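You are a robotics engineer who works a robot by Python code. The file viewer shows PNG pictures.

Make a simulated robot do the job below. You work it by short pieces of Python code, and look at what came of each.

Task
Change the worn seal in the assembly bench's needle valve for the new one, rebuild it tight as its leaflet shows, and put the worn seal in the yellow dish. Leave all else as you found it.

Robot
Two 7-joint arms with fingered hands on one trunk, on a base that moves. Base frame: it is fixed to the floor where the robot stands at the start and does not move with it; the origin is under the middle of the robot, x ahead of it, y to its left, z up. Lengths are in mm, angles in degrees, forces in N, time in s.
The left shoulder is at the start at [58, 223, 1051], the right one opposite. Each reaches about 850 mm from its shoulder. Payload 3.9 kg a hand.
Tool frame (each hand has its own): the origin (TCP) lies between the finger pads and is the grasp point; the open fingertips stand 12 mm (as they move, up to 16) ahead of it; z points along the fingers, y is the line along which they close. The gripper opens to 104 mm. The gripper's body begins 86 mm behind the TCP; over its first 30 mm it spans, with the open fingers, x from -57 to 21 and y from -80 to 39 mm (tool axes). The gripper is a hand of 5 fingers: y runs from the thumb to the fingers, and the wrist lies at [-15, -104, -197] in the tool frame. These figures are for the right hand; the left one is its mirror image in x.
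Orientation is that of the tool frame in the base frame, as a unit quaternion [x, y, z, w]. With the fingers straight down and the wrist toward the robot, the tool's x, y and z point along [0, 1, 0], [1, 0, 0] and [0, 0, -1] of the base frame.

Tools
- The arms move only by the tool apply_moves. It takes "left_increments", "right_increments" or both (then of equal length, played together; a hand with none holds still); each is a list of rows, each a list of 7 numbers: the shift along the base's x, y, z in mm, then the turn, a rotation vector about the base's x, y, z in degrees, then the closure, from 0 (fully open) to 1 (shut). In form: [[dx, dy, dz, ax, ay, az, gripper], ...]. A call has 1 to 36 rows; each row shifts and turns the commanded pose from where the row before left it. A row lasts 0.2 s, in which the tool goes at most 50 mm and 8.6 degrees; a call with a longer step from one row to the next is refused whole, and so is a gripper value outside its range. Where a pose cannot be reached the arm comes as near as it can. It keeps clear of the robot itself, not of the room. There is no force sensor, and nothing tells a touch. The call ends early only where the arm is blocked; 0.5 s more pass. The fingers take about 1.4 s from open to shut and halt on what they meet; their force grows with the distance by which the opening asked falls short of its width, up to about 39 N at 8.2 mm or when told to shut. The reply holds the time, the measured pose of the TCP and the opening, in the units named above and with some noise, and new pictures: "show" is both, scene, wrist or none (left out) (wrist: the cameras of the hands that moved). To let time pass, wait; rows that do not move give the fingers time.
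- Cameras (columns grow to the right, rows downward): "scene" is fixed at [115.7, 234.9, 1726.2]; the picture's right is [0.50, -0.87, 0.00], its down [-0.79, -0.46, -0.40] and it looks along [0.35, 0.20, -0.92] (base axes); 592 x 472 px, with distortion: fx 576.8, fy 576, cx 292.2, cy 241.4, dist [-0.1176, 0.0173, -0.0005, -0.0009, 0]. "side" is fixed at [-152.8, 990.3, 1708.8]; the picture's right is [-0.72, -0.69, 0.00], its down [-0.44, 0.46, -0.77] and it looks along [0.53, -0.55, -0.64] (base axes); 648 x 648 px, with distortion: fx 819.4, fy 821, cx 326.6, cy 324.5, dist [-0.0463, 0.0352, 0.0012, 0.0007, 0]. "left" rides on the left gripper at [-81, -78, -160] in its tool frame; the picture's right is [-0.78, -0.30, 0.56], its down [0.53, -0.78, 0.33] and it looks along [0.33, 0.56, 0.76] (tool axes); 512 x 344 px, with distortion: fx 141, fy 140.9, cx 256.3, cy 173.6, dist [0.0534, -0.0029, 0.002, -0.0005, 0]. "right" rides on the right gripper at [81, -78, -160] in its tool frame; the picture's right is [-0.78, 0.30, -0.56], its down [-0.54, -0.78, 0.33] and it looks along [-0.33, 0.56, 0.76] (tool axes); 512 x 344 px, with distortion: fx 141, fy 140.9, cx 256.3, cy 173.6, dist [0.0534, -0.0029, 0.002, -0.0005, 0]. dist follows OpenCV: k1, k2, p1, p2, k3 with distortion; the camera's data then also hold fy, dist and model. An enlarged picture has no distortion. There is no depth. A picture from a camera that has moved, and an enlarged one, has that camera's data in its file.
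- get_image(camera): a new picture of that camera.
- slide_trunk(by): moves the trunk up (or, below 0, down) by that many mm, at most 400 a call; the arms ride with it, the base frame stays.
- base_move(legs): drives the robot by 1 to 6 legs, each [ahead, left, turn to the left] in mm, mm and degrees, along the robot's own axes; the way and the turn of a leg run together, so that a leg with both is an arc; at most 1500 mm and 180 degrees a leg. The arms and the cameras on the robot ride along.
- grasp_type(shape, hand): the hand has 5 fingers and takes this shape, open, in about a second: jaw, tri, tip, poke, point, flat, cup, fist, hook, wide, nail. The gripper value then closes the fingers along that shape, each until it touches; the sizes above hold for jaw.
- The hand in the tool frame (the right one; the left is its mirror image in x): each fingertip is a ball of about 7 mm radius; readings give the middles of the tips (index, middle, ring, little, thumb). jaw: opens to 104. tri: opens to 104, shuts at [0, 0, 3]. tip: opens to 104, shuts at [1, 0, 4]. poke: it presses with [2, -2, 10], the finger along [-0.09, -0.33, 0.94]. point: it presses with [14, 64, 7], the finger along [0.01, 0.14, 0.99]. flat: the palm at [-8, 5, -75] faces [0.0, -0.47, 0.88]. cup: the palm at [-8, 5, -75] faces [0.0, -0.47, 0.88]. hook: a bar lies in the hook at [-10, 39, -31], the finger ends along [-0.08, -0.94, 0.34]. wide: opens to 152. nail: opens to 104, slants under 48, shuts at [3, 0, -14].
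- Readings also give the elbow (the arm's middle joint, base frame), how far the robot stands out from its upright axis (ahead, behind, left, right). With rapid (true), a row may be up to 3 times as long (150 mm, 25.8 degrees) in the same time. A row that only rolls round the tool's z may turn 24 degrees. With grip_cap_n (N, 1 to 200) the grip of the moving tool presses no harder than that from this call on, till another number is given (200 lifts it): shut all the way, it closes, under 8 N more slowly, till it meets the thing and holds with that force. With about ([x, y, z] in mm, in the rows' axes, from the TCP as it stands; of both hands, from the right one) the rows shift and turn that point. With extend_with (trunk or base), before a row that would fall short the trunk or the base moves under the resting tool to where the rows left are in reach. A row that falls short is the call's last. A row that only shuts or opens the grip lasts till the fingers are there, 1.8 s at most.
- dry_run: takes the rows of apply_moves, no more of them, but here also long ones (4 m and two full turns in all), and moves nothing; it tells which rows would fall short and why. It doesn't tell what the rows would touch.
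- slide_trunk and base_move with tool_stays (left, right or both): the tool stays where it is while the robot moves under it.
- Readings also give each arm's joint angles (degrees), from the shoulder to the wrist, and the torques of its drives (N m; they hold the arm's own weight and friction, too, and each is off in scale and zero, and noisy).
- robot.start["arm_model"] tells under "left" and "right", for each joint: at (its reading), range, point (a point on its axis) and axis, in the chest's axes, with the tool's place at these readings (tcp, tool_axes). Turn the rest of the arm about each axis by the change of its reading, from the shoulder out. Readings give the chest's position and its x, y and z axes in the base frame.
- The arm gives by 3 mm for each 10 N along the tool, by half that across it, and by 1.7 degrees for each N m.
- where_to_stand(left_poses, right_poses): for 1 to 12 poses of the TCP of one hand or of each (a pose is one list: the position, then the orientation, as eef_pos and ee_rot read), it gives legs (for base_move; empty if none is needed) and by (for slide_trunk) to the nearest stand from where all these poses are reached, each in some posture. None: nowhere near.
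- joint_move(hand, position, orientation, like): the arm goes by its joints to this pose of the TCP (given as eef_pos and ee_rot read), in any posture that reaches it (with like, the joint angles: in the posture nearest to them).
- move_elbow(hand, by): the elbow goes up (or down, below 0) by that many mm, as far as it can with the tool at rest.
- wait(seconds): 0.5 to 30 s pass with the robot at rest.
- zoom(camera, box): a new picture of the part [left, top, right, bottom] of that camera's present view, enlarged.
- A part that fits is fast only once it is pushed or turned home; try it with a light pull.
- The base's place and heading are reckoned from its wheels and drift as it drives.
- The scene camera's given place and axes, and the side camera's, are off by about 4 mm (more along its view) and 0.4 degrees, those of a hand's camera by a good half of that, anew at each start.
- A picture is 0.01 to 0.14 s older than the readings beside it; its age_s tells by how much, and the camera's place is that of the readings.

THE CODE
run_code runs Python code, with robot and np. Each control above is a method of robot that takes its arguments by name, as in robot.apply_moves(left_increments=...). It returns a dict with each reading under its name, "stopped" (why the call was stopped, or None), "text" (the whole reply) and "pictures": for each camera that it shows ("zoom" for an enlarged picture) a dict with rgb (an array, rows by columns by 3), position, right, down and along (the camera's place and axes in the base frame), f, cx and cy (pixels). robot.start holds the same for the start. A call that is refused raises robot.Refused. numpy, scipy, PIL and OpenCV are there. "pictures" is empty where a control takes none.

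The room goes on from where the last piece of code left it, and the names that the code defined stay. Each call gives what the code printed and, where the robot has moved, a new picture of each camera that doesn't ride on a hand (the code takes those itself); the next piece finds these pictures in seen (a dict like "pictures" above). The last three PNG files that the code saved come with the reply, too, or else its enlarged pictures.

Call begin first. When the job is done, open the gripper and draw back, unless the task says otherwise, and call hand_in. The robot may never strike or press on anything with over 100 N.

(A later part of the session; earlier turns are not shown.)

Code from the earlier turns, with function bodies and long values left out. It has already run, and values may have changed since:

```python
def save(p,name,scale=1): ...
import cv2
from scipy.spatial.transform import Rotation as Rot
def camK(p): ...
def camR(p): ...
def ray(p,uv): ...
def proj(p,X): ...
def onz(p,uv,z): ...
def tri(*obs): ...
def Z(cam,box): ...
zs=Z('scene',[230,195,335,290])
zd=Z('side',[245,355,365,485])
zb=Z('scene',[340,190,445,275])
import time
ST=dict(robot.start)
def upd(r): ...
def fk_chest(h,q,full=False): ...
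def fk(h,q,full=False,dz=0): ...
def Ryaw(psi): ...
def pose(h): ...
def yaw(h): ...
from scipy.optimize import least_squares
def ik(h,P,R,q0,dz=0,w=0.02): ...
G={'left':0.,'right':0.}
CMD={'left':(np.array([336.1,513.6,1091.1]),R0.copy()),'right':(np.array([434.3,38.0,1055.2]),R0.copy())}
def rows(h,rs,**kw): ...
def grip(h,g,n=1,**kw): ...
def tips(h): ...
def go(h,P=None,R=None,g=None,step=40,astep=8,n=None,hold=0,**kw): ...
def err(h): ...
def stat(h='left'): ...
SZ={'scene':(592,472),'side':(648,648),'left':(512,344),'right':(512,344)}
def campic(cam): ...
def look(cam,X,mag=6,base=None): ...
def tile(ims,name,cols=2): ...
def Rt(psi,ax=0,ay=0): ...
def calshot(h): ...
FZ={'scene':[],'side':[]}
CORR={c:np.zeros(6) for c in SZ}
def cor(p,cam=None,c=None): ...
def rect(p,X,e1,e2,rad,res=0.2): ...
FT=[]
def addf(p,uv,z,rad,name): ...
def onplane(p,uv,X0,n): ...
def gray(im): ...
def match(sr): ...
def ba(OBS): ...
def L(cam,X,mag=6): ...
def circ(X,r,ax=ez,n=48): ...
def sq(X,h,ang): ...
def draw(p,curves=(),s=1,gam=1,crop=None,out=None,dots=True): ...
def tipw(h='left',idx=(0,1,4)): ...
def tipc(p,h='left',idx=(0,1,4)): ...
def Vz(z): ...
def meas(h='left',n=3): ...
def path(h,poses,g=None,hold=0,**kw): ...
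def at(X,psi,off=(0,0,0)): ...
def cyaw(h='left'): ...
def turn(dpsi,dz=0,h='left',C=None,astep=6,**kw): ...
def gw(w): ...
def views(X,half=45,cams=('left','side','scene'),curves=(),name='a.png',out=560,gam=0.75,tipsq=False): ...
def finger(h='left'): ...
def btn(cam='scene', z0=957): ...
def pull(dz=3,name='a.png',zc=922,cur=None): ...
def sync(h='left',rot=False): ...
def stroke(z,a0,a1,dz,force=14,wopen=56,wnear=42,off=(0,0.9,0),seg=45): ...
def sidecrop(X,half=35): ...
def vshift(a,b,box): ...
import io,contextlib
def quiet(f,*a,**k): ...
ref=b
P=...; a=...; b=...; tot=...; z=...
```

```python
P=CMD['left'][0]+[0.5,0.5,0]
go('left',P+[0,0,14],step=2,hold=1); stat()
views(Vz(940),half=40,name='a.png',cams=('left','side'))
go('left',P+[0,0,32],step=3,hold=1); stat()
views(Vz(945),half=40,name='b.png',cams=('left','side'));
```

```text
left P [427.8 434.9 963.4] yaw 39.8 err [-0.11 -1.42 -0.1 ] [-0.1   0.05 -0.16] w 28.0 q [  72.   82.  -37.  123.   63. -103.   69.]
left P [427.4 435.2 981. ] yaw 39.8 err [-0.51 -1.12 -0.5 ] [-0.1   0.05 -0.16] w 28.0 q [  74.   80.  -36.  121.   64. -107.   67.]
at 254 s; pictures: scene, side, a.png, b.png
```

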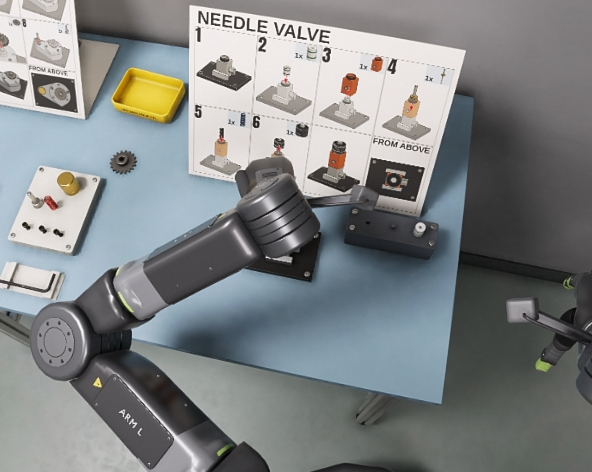

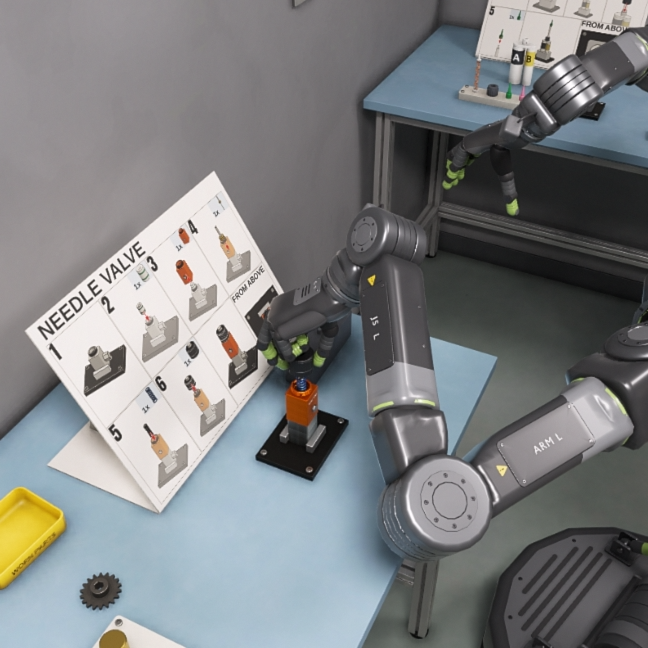

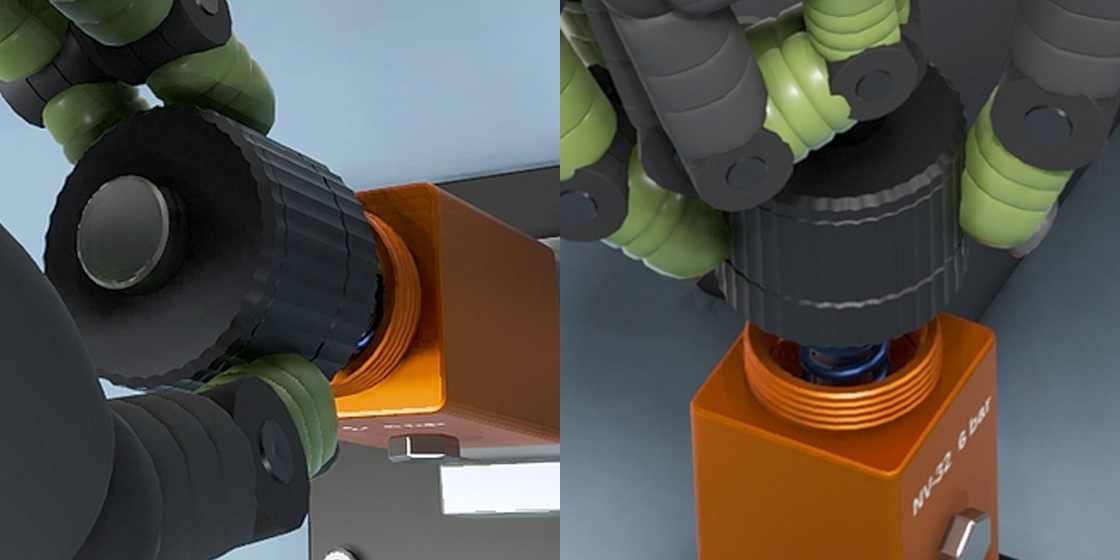

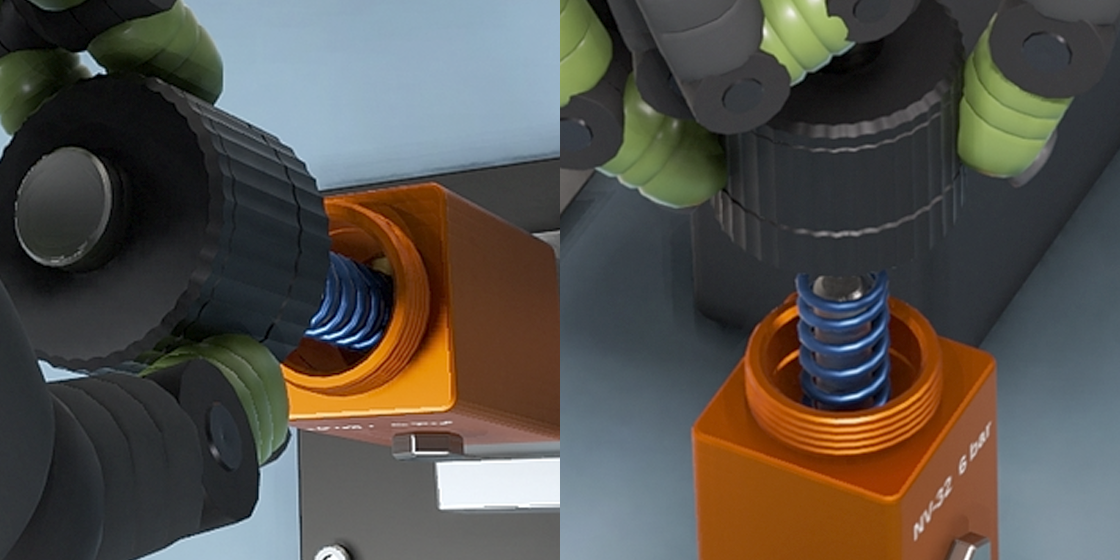

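```python
zd['cam']='side'
print('plate bot',tri((cor(zs),(93,367)),(cor(zd),(360,629))),'top',tri((cor(zs),(91,357)),(cor(zd),(360,608))))
CAPP=np.array([365,620,0.])
q=np.array(ST['left_joint angles'])
for X,psi in [(CAPP+[0,0,1000],18),(CAPP+[0,0,837],18),(np.array([400,555,855]),18),(np.array([526,329,900]),18),(np.array([553,249,885]),18),(np.array([553,249,885]),0),(np.array([575,815,880]),18)]:
    q2,e=ik('left',X,Ryaw(psi),q);print(X,psi,q2.round(0),round(e,1),fk('left',q2,True)[2][3].round(0))
go('left',CMD['left'][0]+[0,0,20],step=8)
go('left',*at(CAPP+[0,0,1000],18,(0,0.9,0)),step=25,astep=5)
go('left',*at(CAPP+[0,0,845],18,(0,0.9,0)),step=20,hold=1); stat()
views(CAPP+[0,0,830],half=45,name='a.png',curves=[circ(CAPP+[0,0,817.5],17.5),circ(CAPP+[0,0,825],17.5)]);
views(Vz(930),half=35,name='b.png',curves=[circ(Vz(948),6),circ(Vz(928),13.5)]);
```

```text
plate bot (array([366.86, 478.99, 817.98]), [0.1, 0.1]) top (array([366.89, 478.98, 827.  ]), [0.1, 0.1])
[ 365.  620. 1000.] 18 [  28.   66.   42.   96.   56. -112.   -1.] 0.0 [111. 529. 944.]
[365. 620. 837.] 18 [ 78. 110. -80. 102.  87. -42.  14.] 0.0 [ -30.  538. 1092.]
[400 555 855] 18 [ 70. 106. -68. 110.  77. -48.  31.] 0.0 [  -4.  544. 1096.]
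[526 329 900] 18 [ 71.  61. -46. 114.  52. -94.  57.] 0.0 [217. 503. 984.]
[553 249 885] 18 [ 76.  47. -53. 111.  45. -99.  64.] 0.0 [277. 454. 969.]
[553 249 885] 0 [ 73.  51. -50. 110.  52. -88.  46.] 0.0 [258. 470. 968.]
[575 815 880] 18 [ 95.  56. -30.   7.  55. -53. -38.] 52.7 [ 252.  489. 1057.]
left P [363.2 619.3 844.4] yaw 18.0 err [-0.94 -0.42 -0.6 ] [ 0.07  0.09 -0.02] w 28.0 q [ 73. 112. -75. 102.  89. -42.  14.]
at 259 s; pictures: scene, side, a.png, b.png
```

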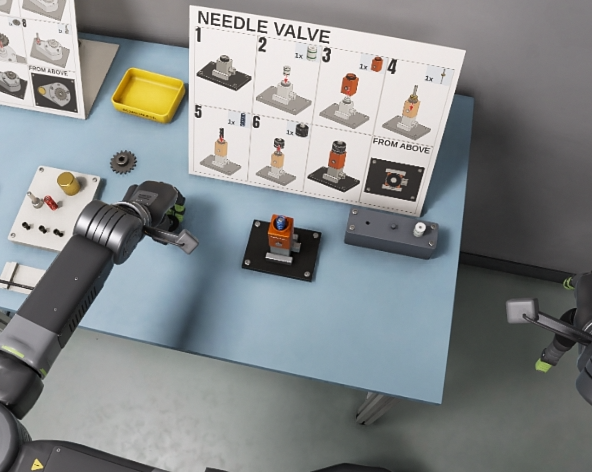

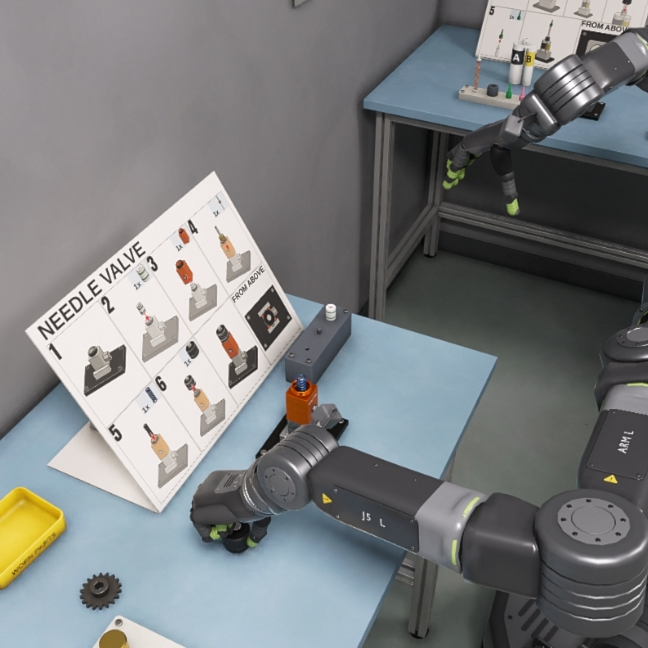

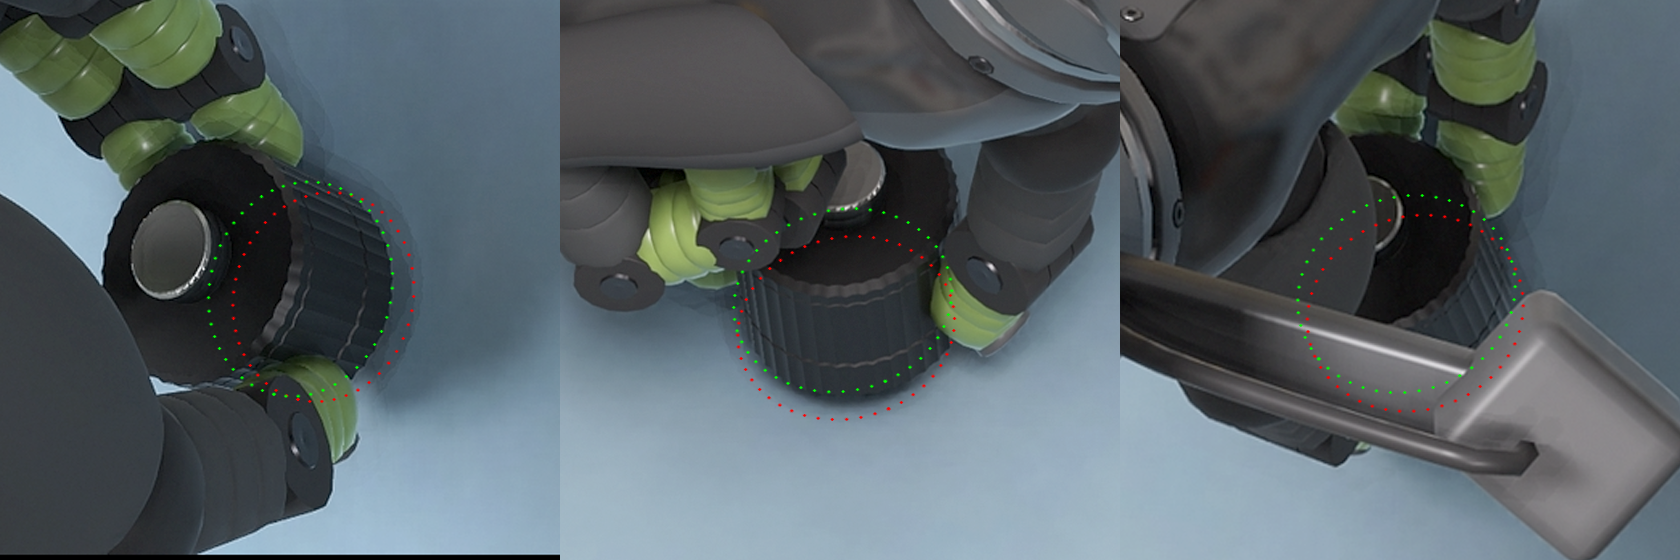

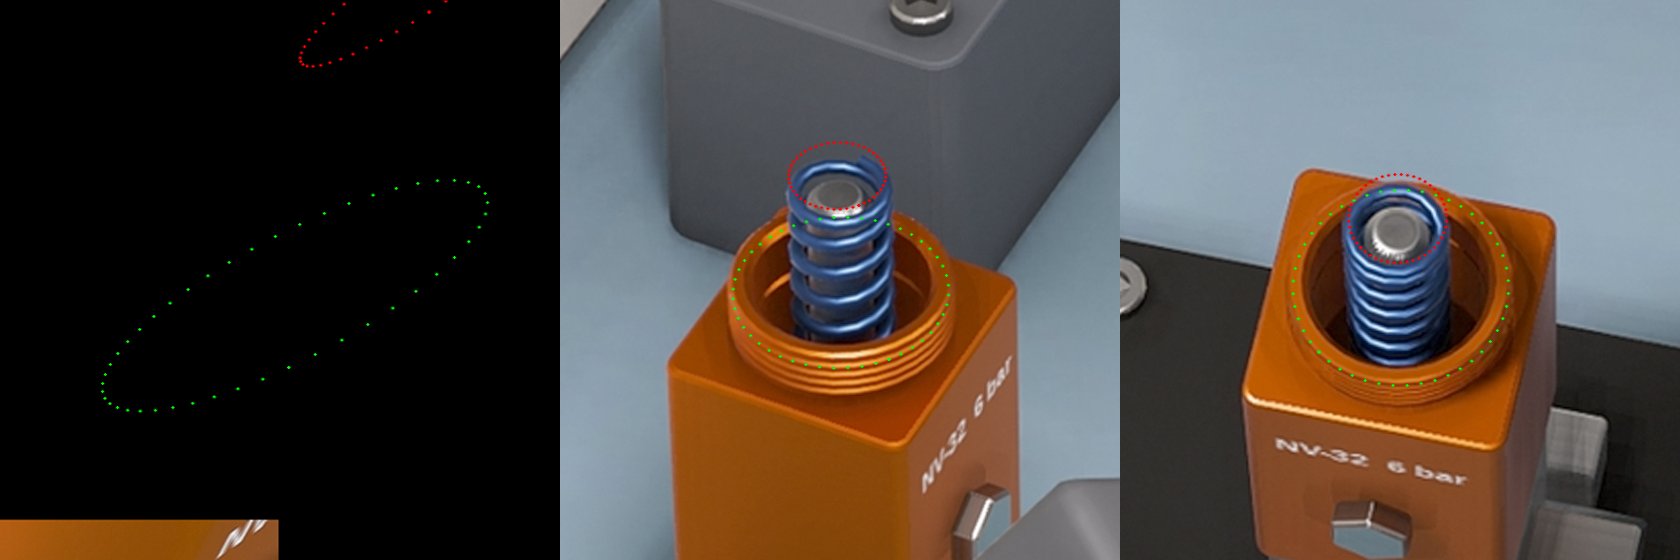

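```python
for zz in(840,838,837):
    go('left',*at(CAPP+[0,0,zz],18,(0,0.9,0)),n=2,hold=1); stat(); finger()
grip('left',gw(56),2); stat()
go('left',CMD['left'][0]+[0,0,40],step=10)
go('left',[365,600,1000],18,step=30,hold=1)
views(CAPP+[0,0,830],half=35,name='a.png',curves=[circ(CAPP+[0,0,817.3],17.5),circ(CAPP+[0,0,851.4],6.5)]);
```

```text
left P [363.3 618.5 838.6] yaw 18.0 err [-0.84 -1.22 -1.4 ] [ 0.07  0.09 -0.02] w 28.0 q [ 73. 111. -76. 102.  88. -42.  14.]
  tips [[-9.3, 19.5, 4.2], [8.2, 21.0, 3.7], [-0.8, -22.1, 2.4]] tq [2.17, 7.13, 7.11, -0.67, -0.27, 0.78, -0.02]
left P [363.4 618.9 837.5] yaw 18.0 err [-0.74 -0.82 -0.5 ] [ 0.07  0.09 -0.02] w 28.0 q [ 73. 111. -76. 102.  88. -41.  14.]
  tips [[-8.1, 19.7, 4.4], [7.5, 21.1, 2.8], [0.3, -22.5, 3.0]] tq [2.08, 6.22, 7.14, -1.05, -0.23, 0.83, -0.04]
left P [364.3 617.5 837.5] yaw 18.0 err [ 0.16 -2.22  0.5 ] [ 0.07  0.09 -0.02] w 28.0 q [ 73. 111. -76. 102.  88. -41.  14.]
  tips [[-8.1, 19.7, 4.4], [7.5, 21.1, 2.8], [0.3, -22.5, 3.0]] tq [2.2, 6.21, 6.79, -0.61, -0.28, 0.83, -0.04]
left P [364.4 617.4 837.6] yaw 18.0 err [ 0.26 -2.32  0.6 ] [ 0.07  0.09 -0.02] w 55.7 q [ 73. 111. -76. 102.  88. -41.  14.]
at 267 s; pictures: scene, side, a.png
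```

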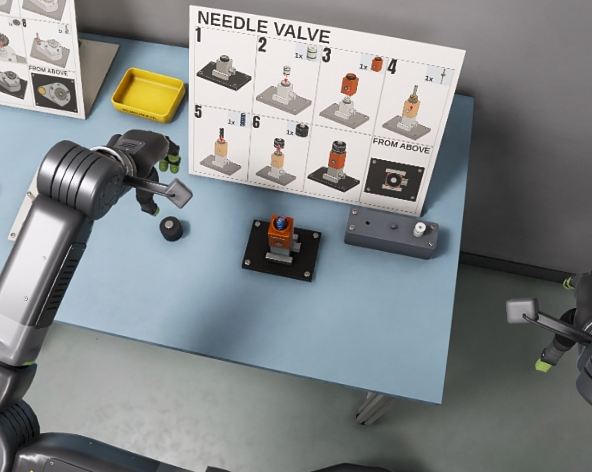

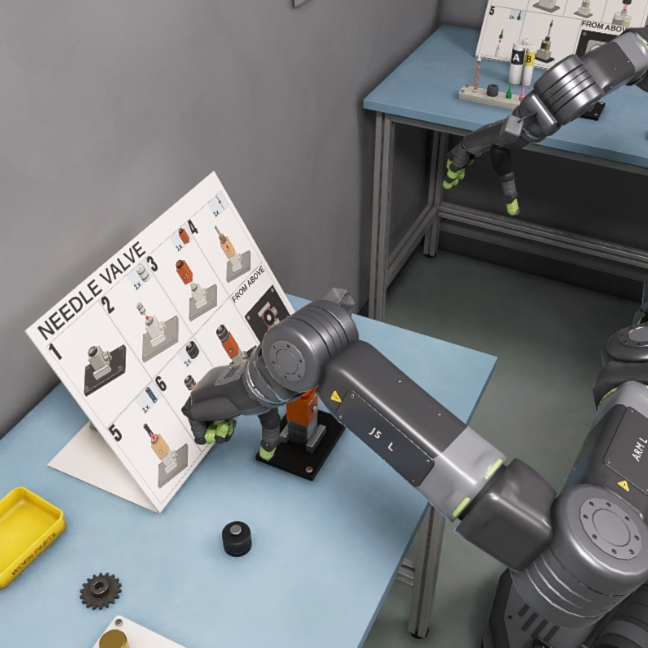

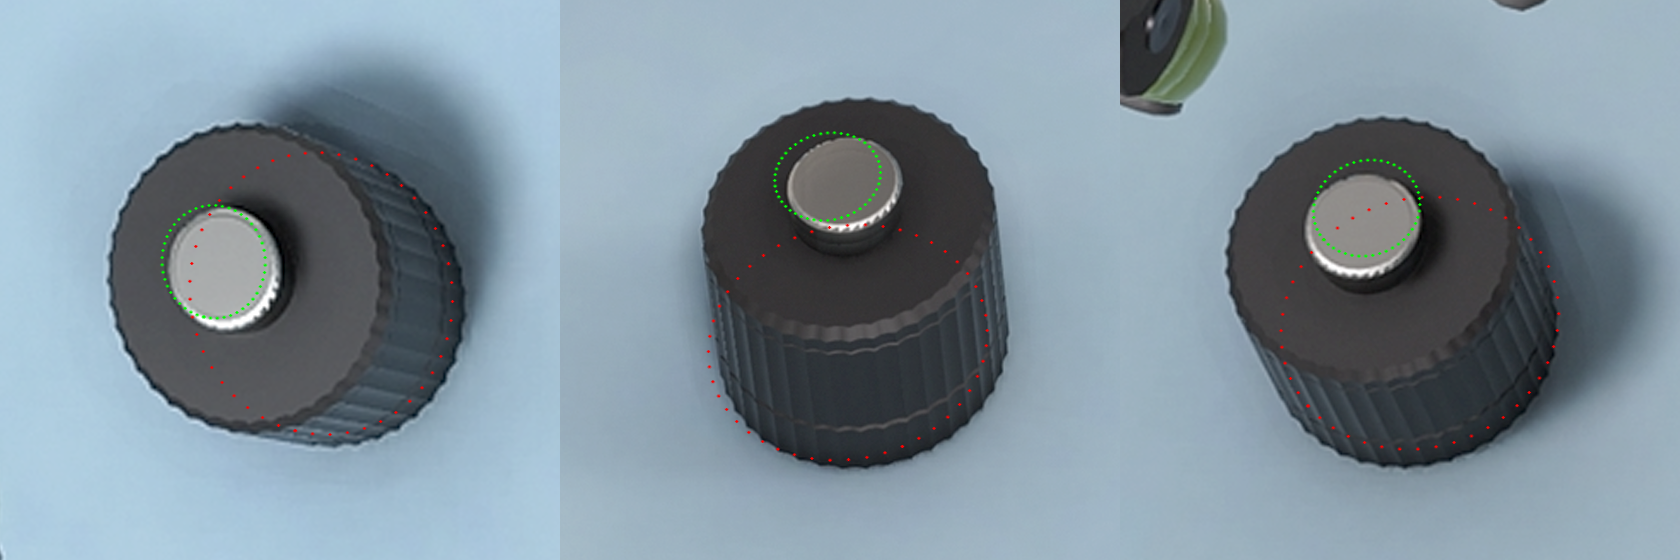

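```python
HOLE=np.array([526.27,329.09,866.7]); SEAL=np.array([552.59,248.88,888.8]); PEG=(HOLE+SEAL)/2; PEG[2]=866.7
cur=[circ(HOLE,3),circ(PEG,3.6),circ(PEG+[0,0,9],3.6),circ(SEAL,7.8),circ(SEAL*[1,1,0]+[0,0,866.7],7.8)]
a=draw(cor(FZ['side'][0]),cur,gam=0.7,crop=((PEG+SEAL)/2,35),out=600)
b=draw(cor(zb),cur,gam=0.7,crop=((PEG+SEAL)/2,35),out=600)
c=draw(cor(FZ['side'][4]),cur,gam=0.7,crop=((PEG+HOLE)/2,35),out=600)
tile([a,b,c],'a.png',3)
go('left',*at(Vz(975),0,(0,1.5,0)),g=gw(36),hold=1); stat()
views(Vz(935),half=28,name='b.png',curves=[circ(Vz(946),6.4),circ(Vz(928),14),circ(Vz(944),3)]);
```

```text
left P [427.3 436.9 975.3] yaw -0.2 err [0.7 0.5 0.3] [-0.24  0.08 -0.16] w 36.0 q [ 72.  94. -40. 116.  87. -76.  24.]
at 269 s; pictures: scene, side, a.png, b.png
```

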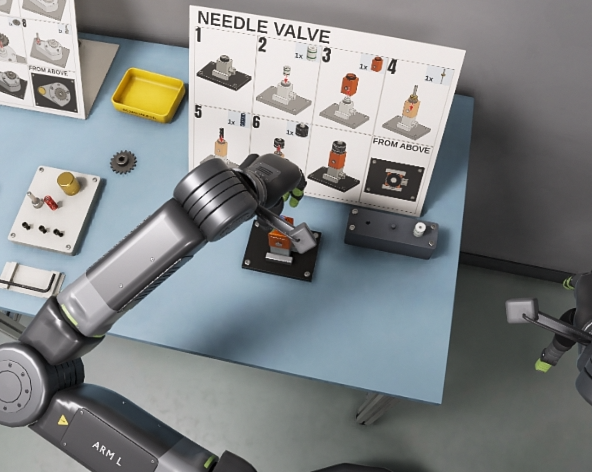

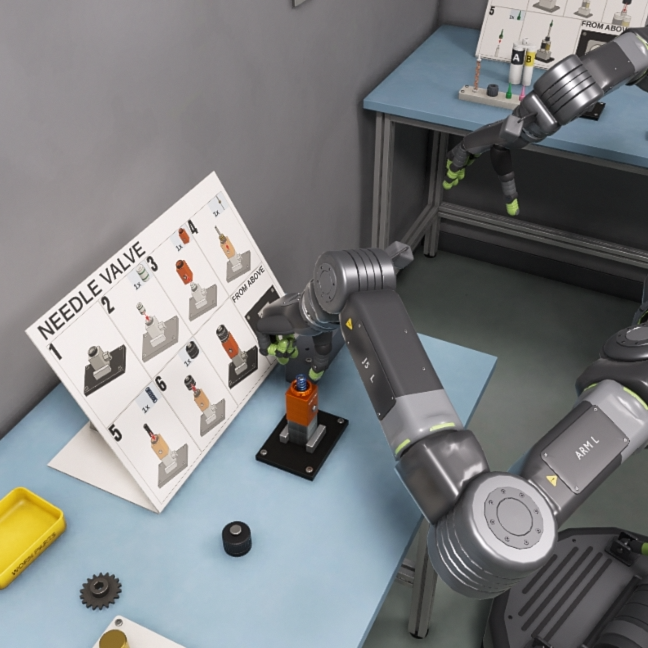

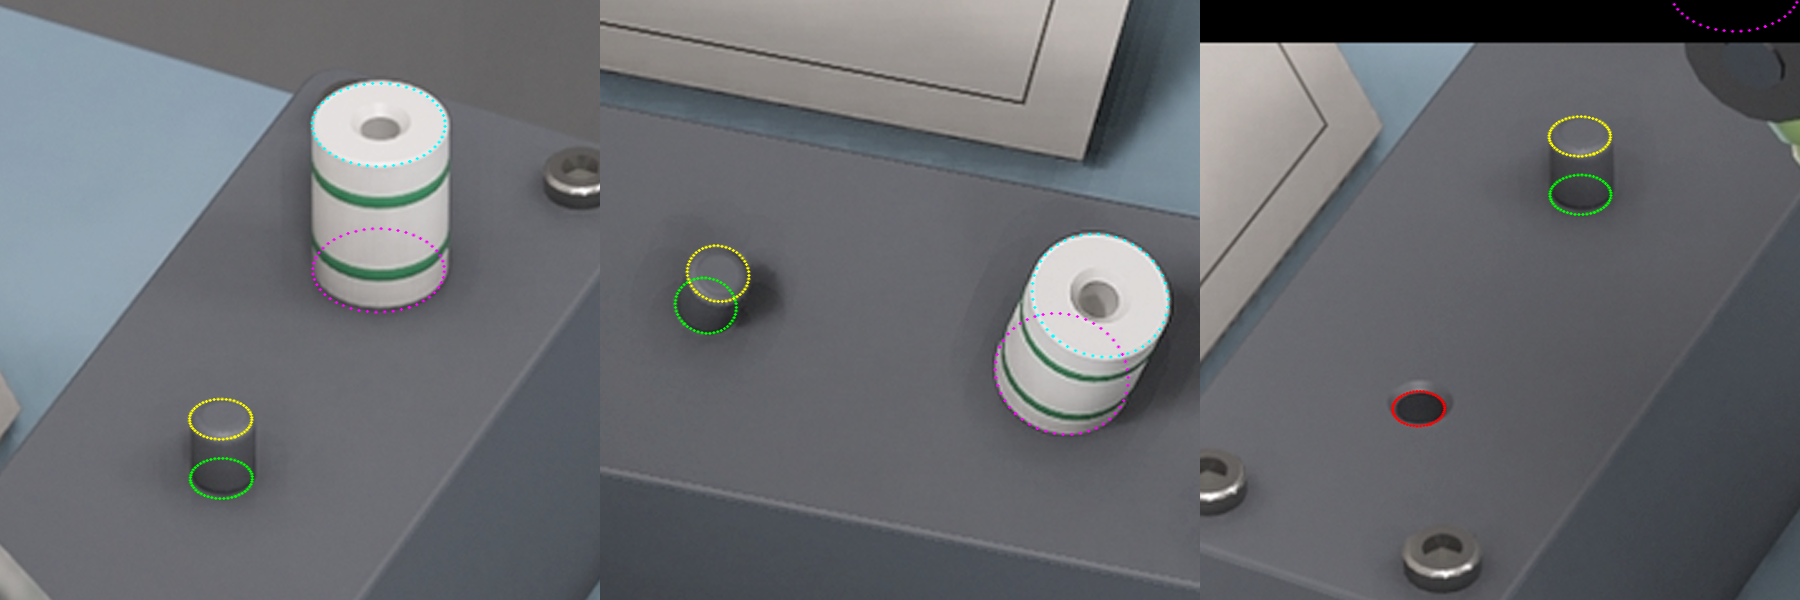

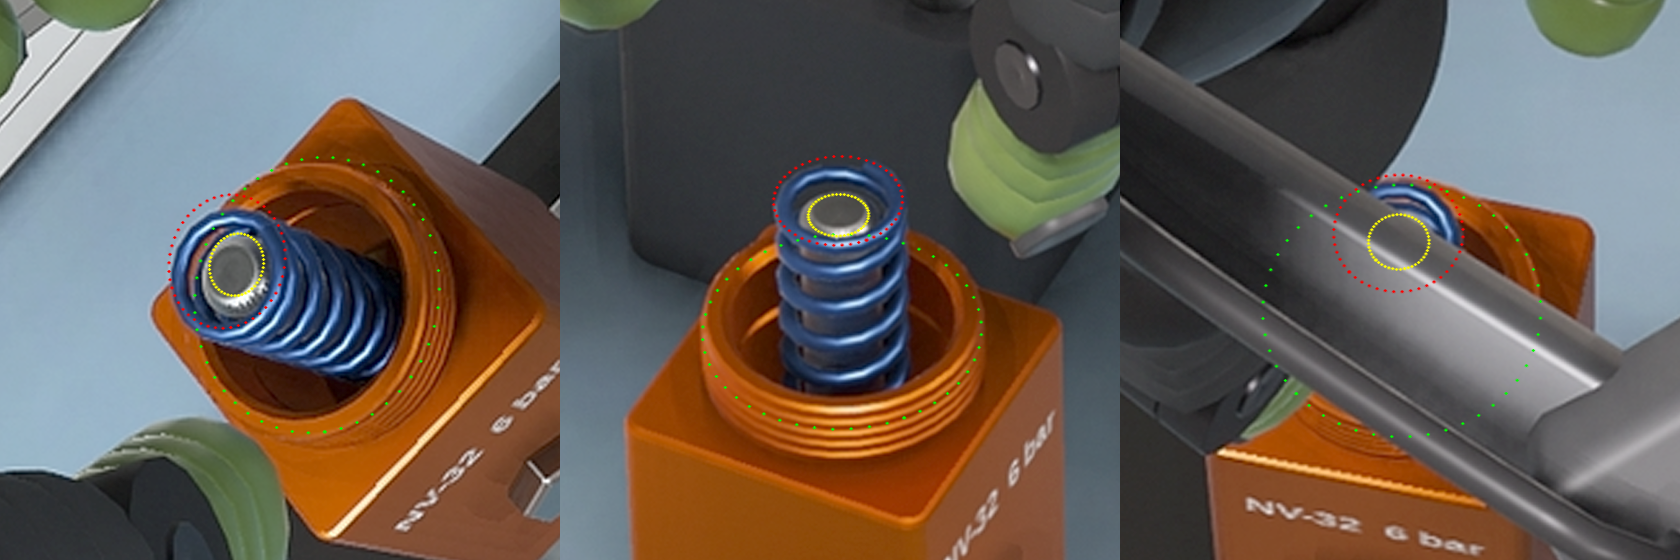

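```python
for f in FT:
    f['T']=gray(rect(cor(f['ref']),f['X'],f['e1'],f['e2'],f['rad'],0.25)[0])
USE=[i for i,f in enumerate(FT) if f['name'] not in('btn','seal','hole')]
DELTA={'left':(None,np.zeros(6)),'right':(None,np.zeros(6))}
def key(h): return (tuple(ST[h+'_eef_pos']),tuple(ST[h+'_ee_rot']))
def ccur(cam):
    c=CORR[cam].copy()
    if cam in DELTA and DELTA[cam][0]==key(cam): c=c+DELTA[cam][1]
    return c
def locate(h='left',sr=3.5,prior=(0.7,0.15),verbose=True,mag=3.5):
    b=cor(campic(h),h); obs=[]; done=set()
    cand=[]
    for i in USE:
        X=FT[i]['X']; d=X-b['position']
        if d@b['along']/np.linalg.norm(d)<0.5: continue
        u,v=proj(b,X)[0]
        if 12<u<500 and 12<v<332: cand.append((i,u,v))
    W,H=512/mag,344/mag; nz=0
    cand.sort(key=lambda c:FT[c[0]]['name']=='L')
    for i,u,v in cand:
        if i in done or nz>=6: continue
        z=look(h,FT[i]['X'],mag,b); zc=cor(z); nz+=1; done.add(i)
        for j,_,_ in cand:
            f=FT[j]
            if j in done and j!=i: continue
            if not rect(zc,f['X'],f['e1'],f['e2'],f['rad']+sr,f['rad']+sr)[1]: continue
            done.add(j)
            I,_=rect(zc,f['X'],f['e1'],f['e2'],f['rad']+sr,0.25)
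            M=cv2.matchTemplate(gray(I),f['T'],cv2.TM_CCOEFF_NORMED); _,m,_,(a,c)=cv2.minMaxLoc(M)
            if m>(0.85 if f['name']=='L' else 0.7) and 0<a<M.shape[1]-1 and 0<c<M.shape[0]-1:
                da=0.5*(M[c,a-1]-M[c,a+1])/(M[c,a-1]-2*m+M[c,a+1]); dc=0.5*(M[c-1,a]-M[c+1,a])/(M[c-1,a]-2*m+M[c+1,a])
                X=f['X']+(a+da-M.shape[1]//2)*0.25*f['e1']+(c+dc-M.shape[0]//2)*0.25*f['e2']
                Y=camR(zc)@(X-zc['position']); obs.append((camR(zc)@(f['X']-zc['position']),Y[:2]/Y[2],f['name']))
    if len(obs)<3:
        print('locate: few marks',len(obs)); DELTA[h]=(None,np.zeros(6)); return pose(h)
    Y0=np.array([o[0] for o in obs]); N=np.array([o[1] for o in obs])
    def res(x):
        Y=Rot.from_rotvec(x[3:],degrees=True).apply(Y0-x[:3]); return (Y[:,:2]/Y[:,2:]-N)*Y[:,2:]
    def f(x):
        e=res(x)/0.15; e=e/(1+(e**2).sum(1,keepdims=True)/4)**0.25
        return np.r_[e.ravel(),x[:3]/prior[0],x[3:]/prior[1]]
    x=least_squares(f,np.zeros(6)).x; DELTA[h]=(key(h),x)
    P,R=true(h)
    if verbose: print('locate',h,len(obs),'marks, med %.2f'%np.median(np.linalg.norm(res(x),axis=1)),'true',P,'reading',pose(h)[0],'true-cmd',P-CMD[h][0],Rot.from_matrix(R@CMD[h][1].T).as_rotvec(degrees=True))
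    return P,R
def true(h='left'):
    P,R=pose(h)
    if DELTA[h][0]!=key(h): return P,R
    x=DELTA[h][1]; b=cor(campic(h),h); b2=cor(b,h,x)
    Q=camR(b2).T@camR(b); return b2['position']+Q@(P-b['position']),Q@R
def L(cam,X,mag=6):
    c=ccur(cam); b=cor(campic(cam),cam,c); return cor(look(cam,X,mag,b),cam,c)
def views(X,half=45,cams=('left','side','scene'),curves=(),name='a.png',out=560,gam=0.75,tipsq=False):
    ps=[]
    for c in cams:
        cc=ccur(c); b=cor(campic(c),c,cc); d=(np.array(X)-b['position'])@b['along']; hp=half*b['f']/d
        mag=float(np.clip(SZ[c][1]/(2*hp),1.2,6))
        p=cor(look(c,X,mag,b),c,cc)
        ps.append(draw(p,list(curves)+(tipc(p) if tipsq else []),gam=gam,crop=(X,half),out=out))
    tile(ps,name,len(ps) if len(ps)<4 else 2); return ps
def fine(P,R,h='left',tol=0.35,it=3,**kw):
    if np.isscalar(R): R=Ryaw(R)
    go(h,P,R,hold=2,**kw)
    for k in range(it):
        Pt,Rt_=locate(h,verbose=(k==it-1))
        e=Pt-P
        if np.linalg.norm(e)<tol or k==it-1: break
        CMD[h]=(Pt,CMD[h][1]); go(h,P,R,n=1,hold=2)
    print('fine err',e,Rot.from_matrix(Rt_@R.T).as_rotvec(degrees=True)); return Pt,Rt_
t=time.time();locate();print(time.time()-t)
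fine(*at(Vz(955),0,(0,1.5,0)),step=8)
views(Vz(935),half=28,name='b.png',cams=('left','side'),curves=[circ(Vz(945.5),6.4),circ(Vz(928),14),circ(Vz(944),3)]);
```

```text
locate left 26 marks, med 0.11 true [427.17 436.06 976.22] reading [427.3 436.9 975.3] true-cmd [ 0.57 -0.34  1.22] [-0.28 -0.04 -0.18]
7.734044551849365
locate left 25 marks, med 0.06 true [426.93 438.71 953.48] reading [427.  439.  954.9] true-cmd [ 0.33  2.31 -1.52] [-0.31  0.11 -0.25]
fine err [ 0.33  2.31 -1.52] [-0.31  0.11 -0.25]
at 271 s; pictures: scene, side, b.png
```

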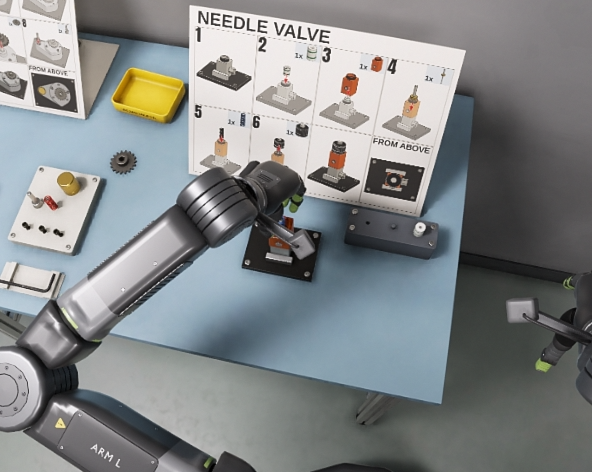

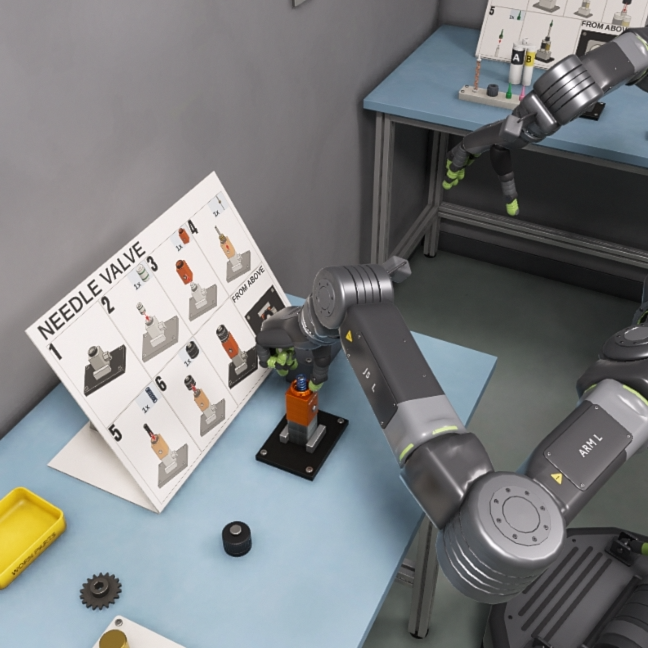

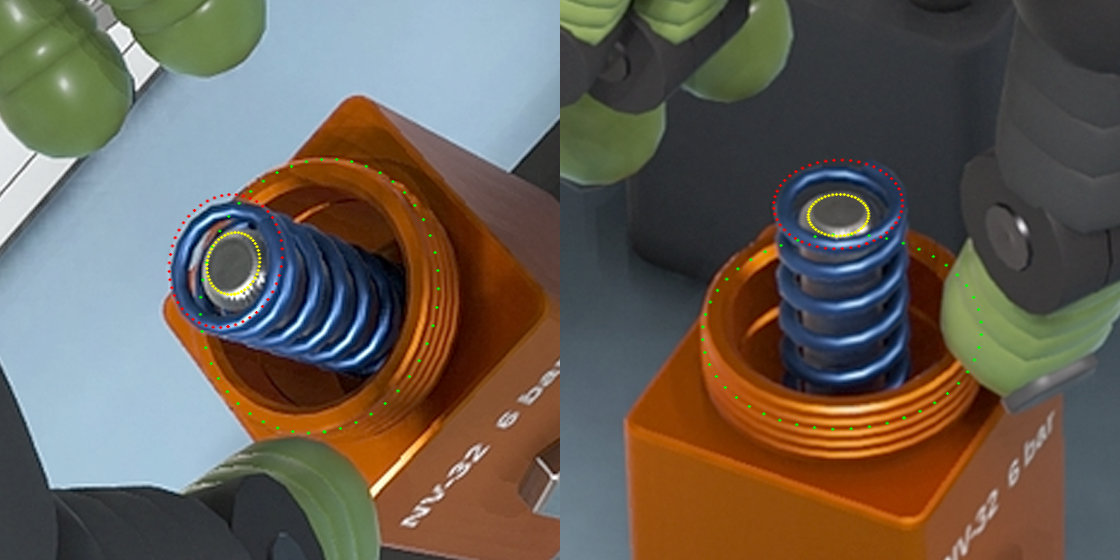

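```python
def step(d,h='left',hold=2,**kw): return go(h,CMD[h][0]+np.array(d,float),n=1,hold=hold,**kw)
step([0,0,8]); P0,_=locate(verbose=False); print(P0,CMD['left'][0])
upd(robot.wait(seconds=1.5)); P1,_=locate(verbose=False); print('wait',P1-P0)
for d in [(0,-.7,0),(0,-.7,0),(0,-.7,0),(0,.7,0),(0,.7,0),(0.7,0,0),(0.7,0,0),(-0.7,0,0),(-0.7,0,0),(0,0,-1),(0,0,-1)]:
    step(d); P2,_=locate(verbose=False); print(d,P2-P1,'true',P2,'reading',pose('left')[0],ST['clock']); P1=P2
```

```text
[427.39 434.83 961.24] [426.6 436.4 963. ]
wait [-0.17 -0.09 -0.24]
(0, -0.7, 0) [-0.29  2.05  0.76] true [426.93 436.8  961.77] reading [427.6 436.6 962.1] 274.2
(0, -0.7, 0) [0.15 0.02 0.02] true [427.07 436.82 961.78] reading [427.7 436.6 962.1] 275.3
(0, -0.7, 0) [-0.3  -1.58  0.27] true [426.77 435.24 962.05] reading [426.8 435.4 961.8] 276.0
(0, 0.7, 0) [0.01 0.04 0.18] true [426.78 435.28 962.24] reading [426.8 435.5 961.9] 276.7
(0, 0.7, 0) [-0.61  2.01 -0.8 ] true [426.17 437.29 961.43] reading [426.7 437.5 961.9] 277.4
(0.7, 0, 0) [-0.01  0.06 -0.03] true [426.16 437.36 961.4 ] reading [426.7 437.5 961.8] 278.1
(0.7, 0, 0) [ 3.28 -0.89  1.33] true [429.44 436.47 962.73] reading [429.6 436.8 962.8] 278.9
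(-0.7, 0, 0) [-2.24  0.35  0.02] true [427.2  436.82 962.75] reading [427.2 437.3 963.3] 279.5
(-0.7, 0, 0) [-1.15  1.54  0.54] true [426.05 438.36 963.29] reading [427.  437.4 963.9] 280.2
(0, 0, -1) [-0.03 -3.15 -3.02] true [426.02 435.21 960.27] reading [426.6 436.9 960.8] 281.1
(0, 0, -1) [ 3.14  1.57 -0.51] true [429.15 436.78 959.76] reading [428.5 437.5 959.6] 281.7
at 282 s; pictures: scene, side, 567_zoom.png, 568_zoom.png, 569_zoom.png
```

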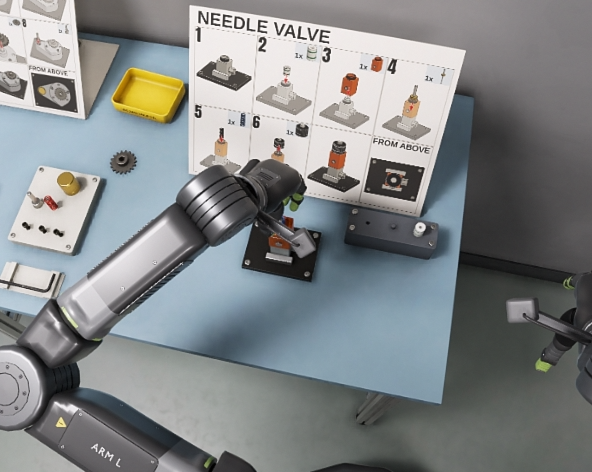

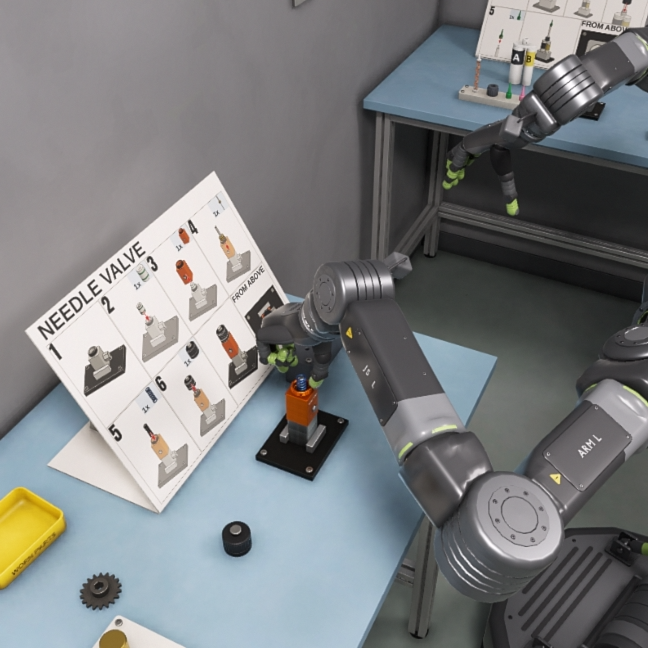

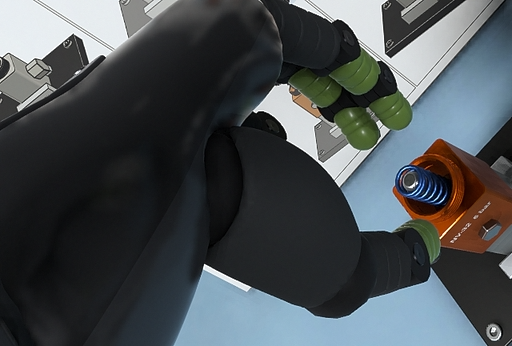

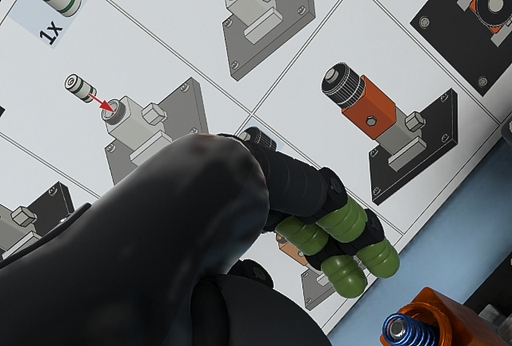

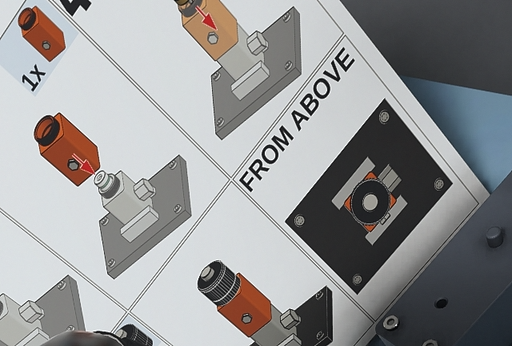

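```python
step([0,0,10]); P1,_=locate(verbose=False)
def logstep(tag):
    global P1
    P2,R2=locate(verbose=False)
    print(tag,'d',P2-P1,'e',P2-CMD['left'][0],Rot.from_matrix(R2@CMD['left'][1].T).as_rotvec(degrees=True),ST['left_joint angles'],ST['chest position'],ST['chest axes'][0][2],ST['clock']); P1=P2
logstep('start')
for k in range(6):
    step((0,0,-0.3)); logstep('z-.3')
for k in range(3):
    step((0,0,-3)); logstep('z-3')
for k in range(3):
    go('left',CMD['left'][0]+[0,0,3],n=10,hold=2); logstep('z+3 slow')
for k in range(3):
    grip('left',G['left'],4); logstep('hold')
save(seen['side'],'a.png',0.3)
```

```text
start d [-0.  0.  0.] e [ 0.55  1.13 -2.31] [-0.35  0.14 -0.16] [70.9, 94.7, -40.2, 116.1, 87.1, -73.9, 24.0] [19.6, 3.1, 1058.1] -0.1654 282.4
z-.3 d [ 0.48 -0.25 -0.24] e [ 1.03  0.88 -2.26] [-0.28  0.05 -0.18] [70.8, 94.6, -40.2, 116.1, 86.9, -74.0, 24.0] [19.6, 3.1, 1058.1] -0.1654 283.1
z-.3 d [-0.21 -0.29  0.73] e [ 0.82  0.59 -1.22] [-0.27  0.05 -0.17] [70.8, 94.6, -40.2, 116.1, 86.9, -74.0, 24.0] [19.6, 3.1, 1058.1] -0.1654 283.8
z-.3 d [-0.05  0.   -0.04] e [ 0.77  0.59 -0.96] [-0.28  0.05 -0.17] [70.8, 94.6, -40.2, 116.1, 86.9, -74.0, 24.0] [19.6, 3.1, 1058.1] -0.1654 284.5
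z-.3 d [-0.02  0.02  0.01] e [ 0.75  0.6  -0.65] [-0.27  0.05 -0.17] [70.8, 94.6, -40.2, 116.1, 86.9, -74.0, 24.0] [19.6, 3.1, 1058.1] -0.1654 285.2
z-.3 d [ 0.01 -0.   -0.01] e [ 0.77  0.6  -0.36] [-0.28  0.05 -0.17] [70.8, 94.6, -40.2, 116.1, 86.9, -74.0, 24.0] [19.6, 3.1, 1058.1] -0.1654 285.9
z-.3 d [-1.4   1.1  -0.57] e [-0.64  1.7  -0.63] [-0.28  0.15 -0.18] [70.7, 94.7, -40.4, 116.3, 86.9, -73.7, 24.1] [19.6, 3.1, 1058.1] -0.1654 286.6
z-3 d [ 0.96 -0.58 -2.99] e [ 0.32  1.12 -0.62] [-0.23 -0.01 -0.14] [70.4, 95.0, -40.7, 116.5, 86.8, -72.9, 24.2] [19.6, 3.1, 1058.1] -0.1654 287.4
z-3 d [ 0.02 -0.39 -2.82] e [ 0.34  0.72 -0.44] [-0.27 -0.06 -0.09] [70.1, 95.3, -41.2, 116.6, 86.6, -72.2, 24.3] [19.6, 3.1, 1058.1] -0.1653 288.1
z-3 d [ 0.64 -0.55 -2.95] e [ 0.98  0.17 -0.39] [-0.32 -0.09 -0.1 ] [69.8, 95.3, -41.5, 116.7, 86.4, -71.7, 24.4] [19.6, 3.1, 1058.1] -0.1654 288.8
z+3 slow d [-0.49  1.26  3.54] e [0.49 1.43 0.15] [-0.21 -0.08 -0.14] [70.0, 95.3, -41.1, 116.7, 86.6, -72.1, 24.3] [19.6, 3.1, 1058.1] -0.1654 291.3
z+3 slow d [ 1.65 -0.97  0.85] e [ 2.14  0.46 -2.  ] [-0.37  0.02 -0.2 ] [70.2, 94.9, -40.6, 116.4, 86.7, -72.9, 24.2] [19.6, 3.1, 1058.1] -0.1654 293.8
z+3 slow d [-2.51  1.6   2.97] e [-0.37  2.05 -2.03] [-0.25  0.08 -0.14] [70.4, 94.8, -40.2, 116.2, 86.9, -73.5, 24.0] [19.6, 3.1, 1058.1] -0.1654 296.3
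hold d [ 0.01  0.01 -0.09] e [-0.36  2.07 -2.11] [-0.25  0.08 -0.14] [70.4, 94.8, -40.2, 116.2, 86.9, -73.5, 24.0] [19.6, 3.1, 1058.1] -0.1654 297.2
hold d [-0.01  0.01  0.01] e [-0.37  2.07 -2.1 ] [-0.25  0.09 -0.14] [70.4, 94.8, -40.2, 116.2, 86.9, -73.5, 24.0] [19.6, 3.1, 1058.1] -0.1654 298.1
hold d [ 0.01  0.   -0.01] e [-0.36  2.08 -2.12] [-0.25  0.09 -0.14] [70.4, 94.8, -40.2, 116.2, 86.9, -73.5, 24.0] [19.6, 3.1, 1058.1] -0.1654 299.0
at 299 s; pictures: scene, side, a.png
```

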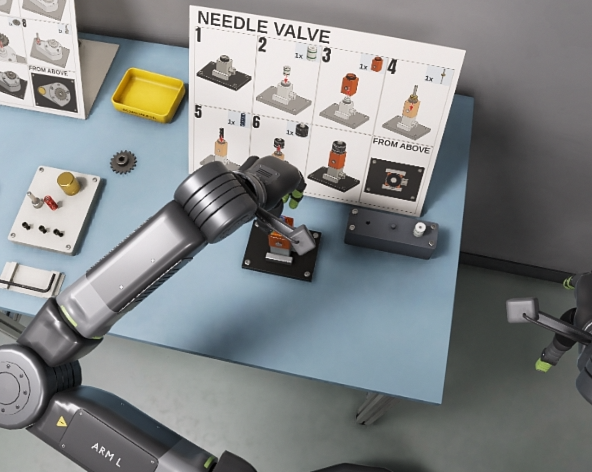

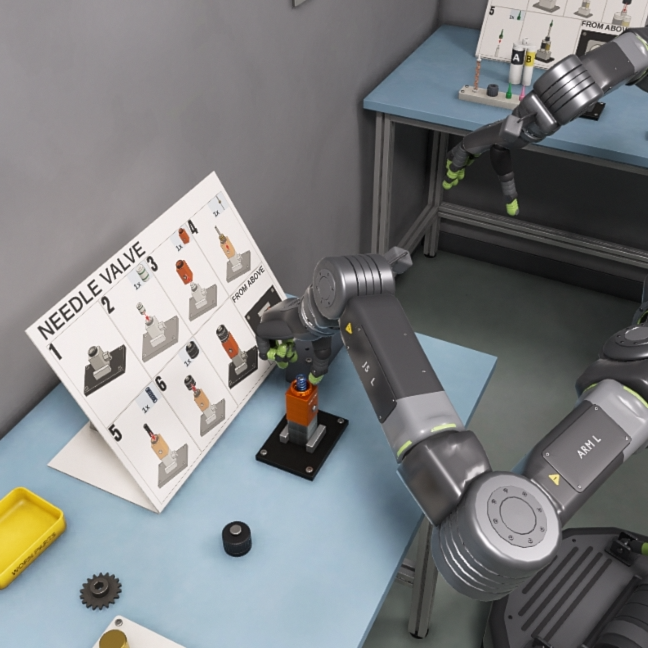

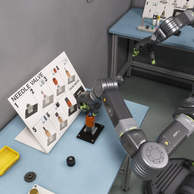

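```python
for k in range(5):
    step((0,0,10)); step((0,0,-10)); logstep('rep10')
for k in range(4):
    step((0,0,12),hold=0); go('left',CMD['left'][0]-[0,0,12],n=6,hold=2); logstep('rep 6x2')
save(seen['side'],'a.png',0.3)
```

```text
rep10 d [ 1.87 -0.39  2.18] e [1.51 1.69 0.06] [-0.21 -0.04 -0.17] [70.2, 94.8, -39.9, 116.3, 86.9, -73.5, 24.1] [19.6, 3.2, 1058.1] -0.1653 300.4
rep10 d [-1.25 -2.45 -1.4 ] e [ 0.26 -0.76 -1.34] [-0.24  0.   -0.28] [69.9, 94.9, -39.8, 116.3, 86.9, -73.3, 24.1] [19.6, 3.1, 1058.1] -0.1654 301.9
rep10 d [-0.37  0.15 -0.73] e [-0.11 -0.62 -2.06] [-0.27  0.   -0.3 ] [69.6, 94.8, -39.5, 116.2, 86.9, -73.4, 24.1] [19.6, 3.2, 1058.1] -0.1654 303.4
rep10 d [0.61 2.69 1.18] e [ 0.5   2.07 -0.88] [-0.25 -0.04 -0.07] [69.4, 94.9, -39.3, 116.3, 87.0, -73.4, 24.1] [19.5, 3.2, 1058.1] -0.1653 304.8
rep10 d [-0.95 -1.38 -0.61] e [-0.45  0.69 -1.5 ] [-0.19  0.15 -0.16] [69.2, 94.8, -39.0, 116.3, 86.9, -73.5, 24.2] [19.6, 3.1, 1058.1] -0.1654 306.2
rep 6x2 d [2.28 0.35 0.92] e [ 1.83  1.04 -0.58] [-0.27  0.01 -0.13] [68.9, 94.8, -38.8, 116.1, 87.0, -73.4, 24.1] [19.7, 3.1, 1058.1] -0.1654 308.5
rep 6x2 d [-0.04  0.36  0.09] e [ 1.79  1.41 -0.49] [-0.26  0.01 -0.11] [68.6, 94.9, -38.6, 116.2, 87.0, -73.3, 24.1] [19.6, 3.1, 1058.1] -0.1654 310.8
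rep 6x2 d [-1.34  0.25 -0.96] e [ 0.45  1.66 -1.45] [-0.26  0.02 -0.12] [68.4, 94.9, -38.3, 116.2, 87.0, -73.3, 24.1] [19.6, 3.1, 1058.1] -0.1654 313.2
rep 6x2 d [0.35 0.13 0.73] e [ 0.79  1.79 -0.72] [-0.28  0.02 -0.13] [68.1, 95.0, -38.1, 116.2, 87.1, -73.2, 24.1] [19.6, 3.2, 1058.1] -0.1653 315.7
at 316 s; pictures: scene, side, a.png
```

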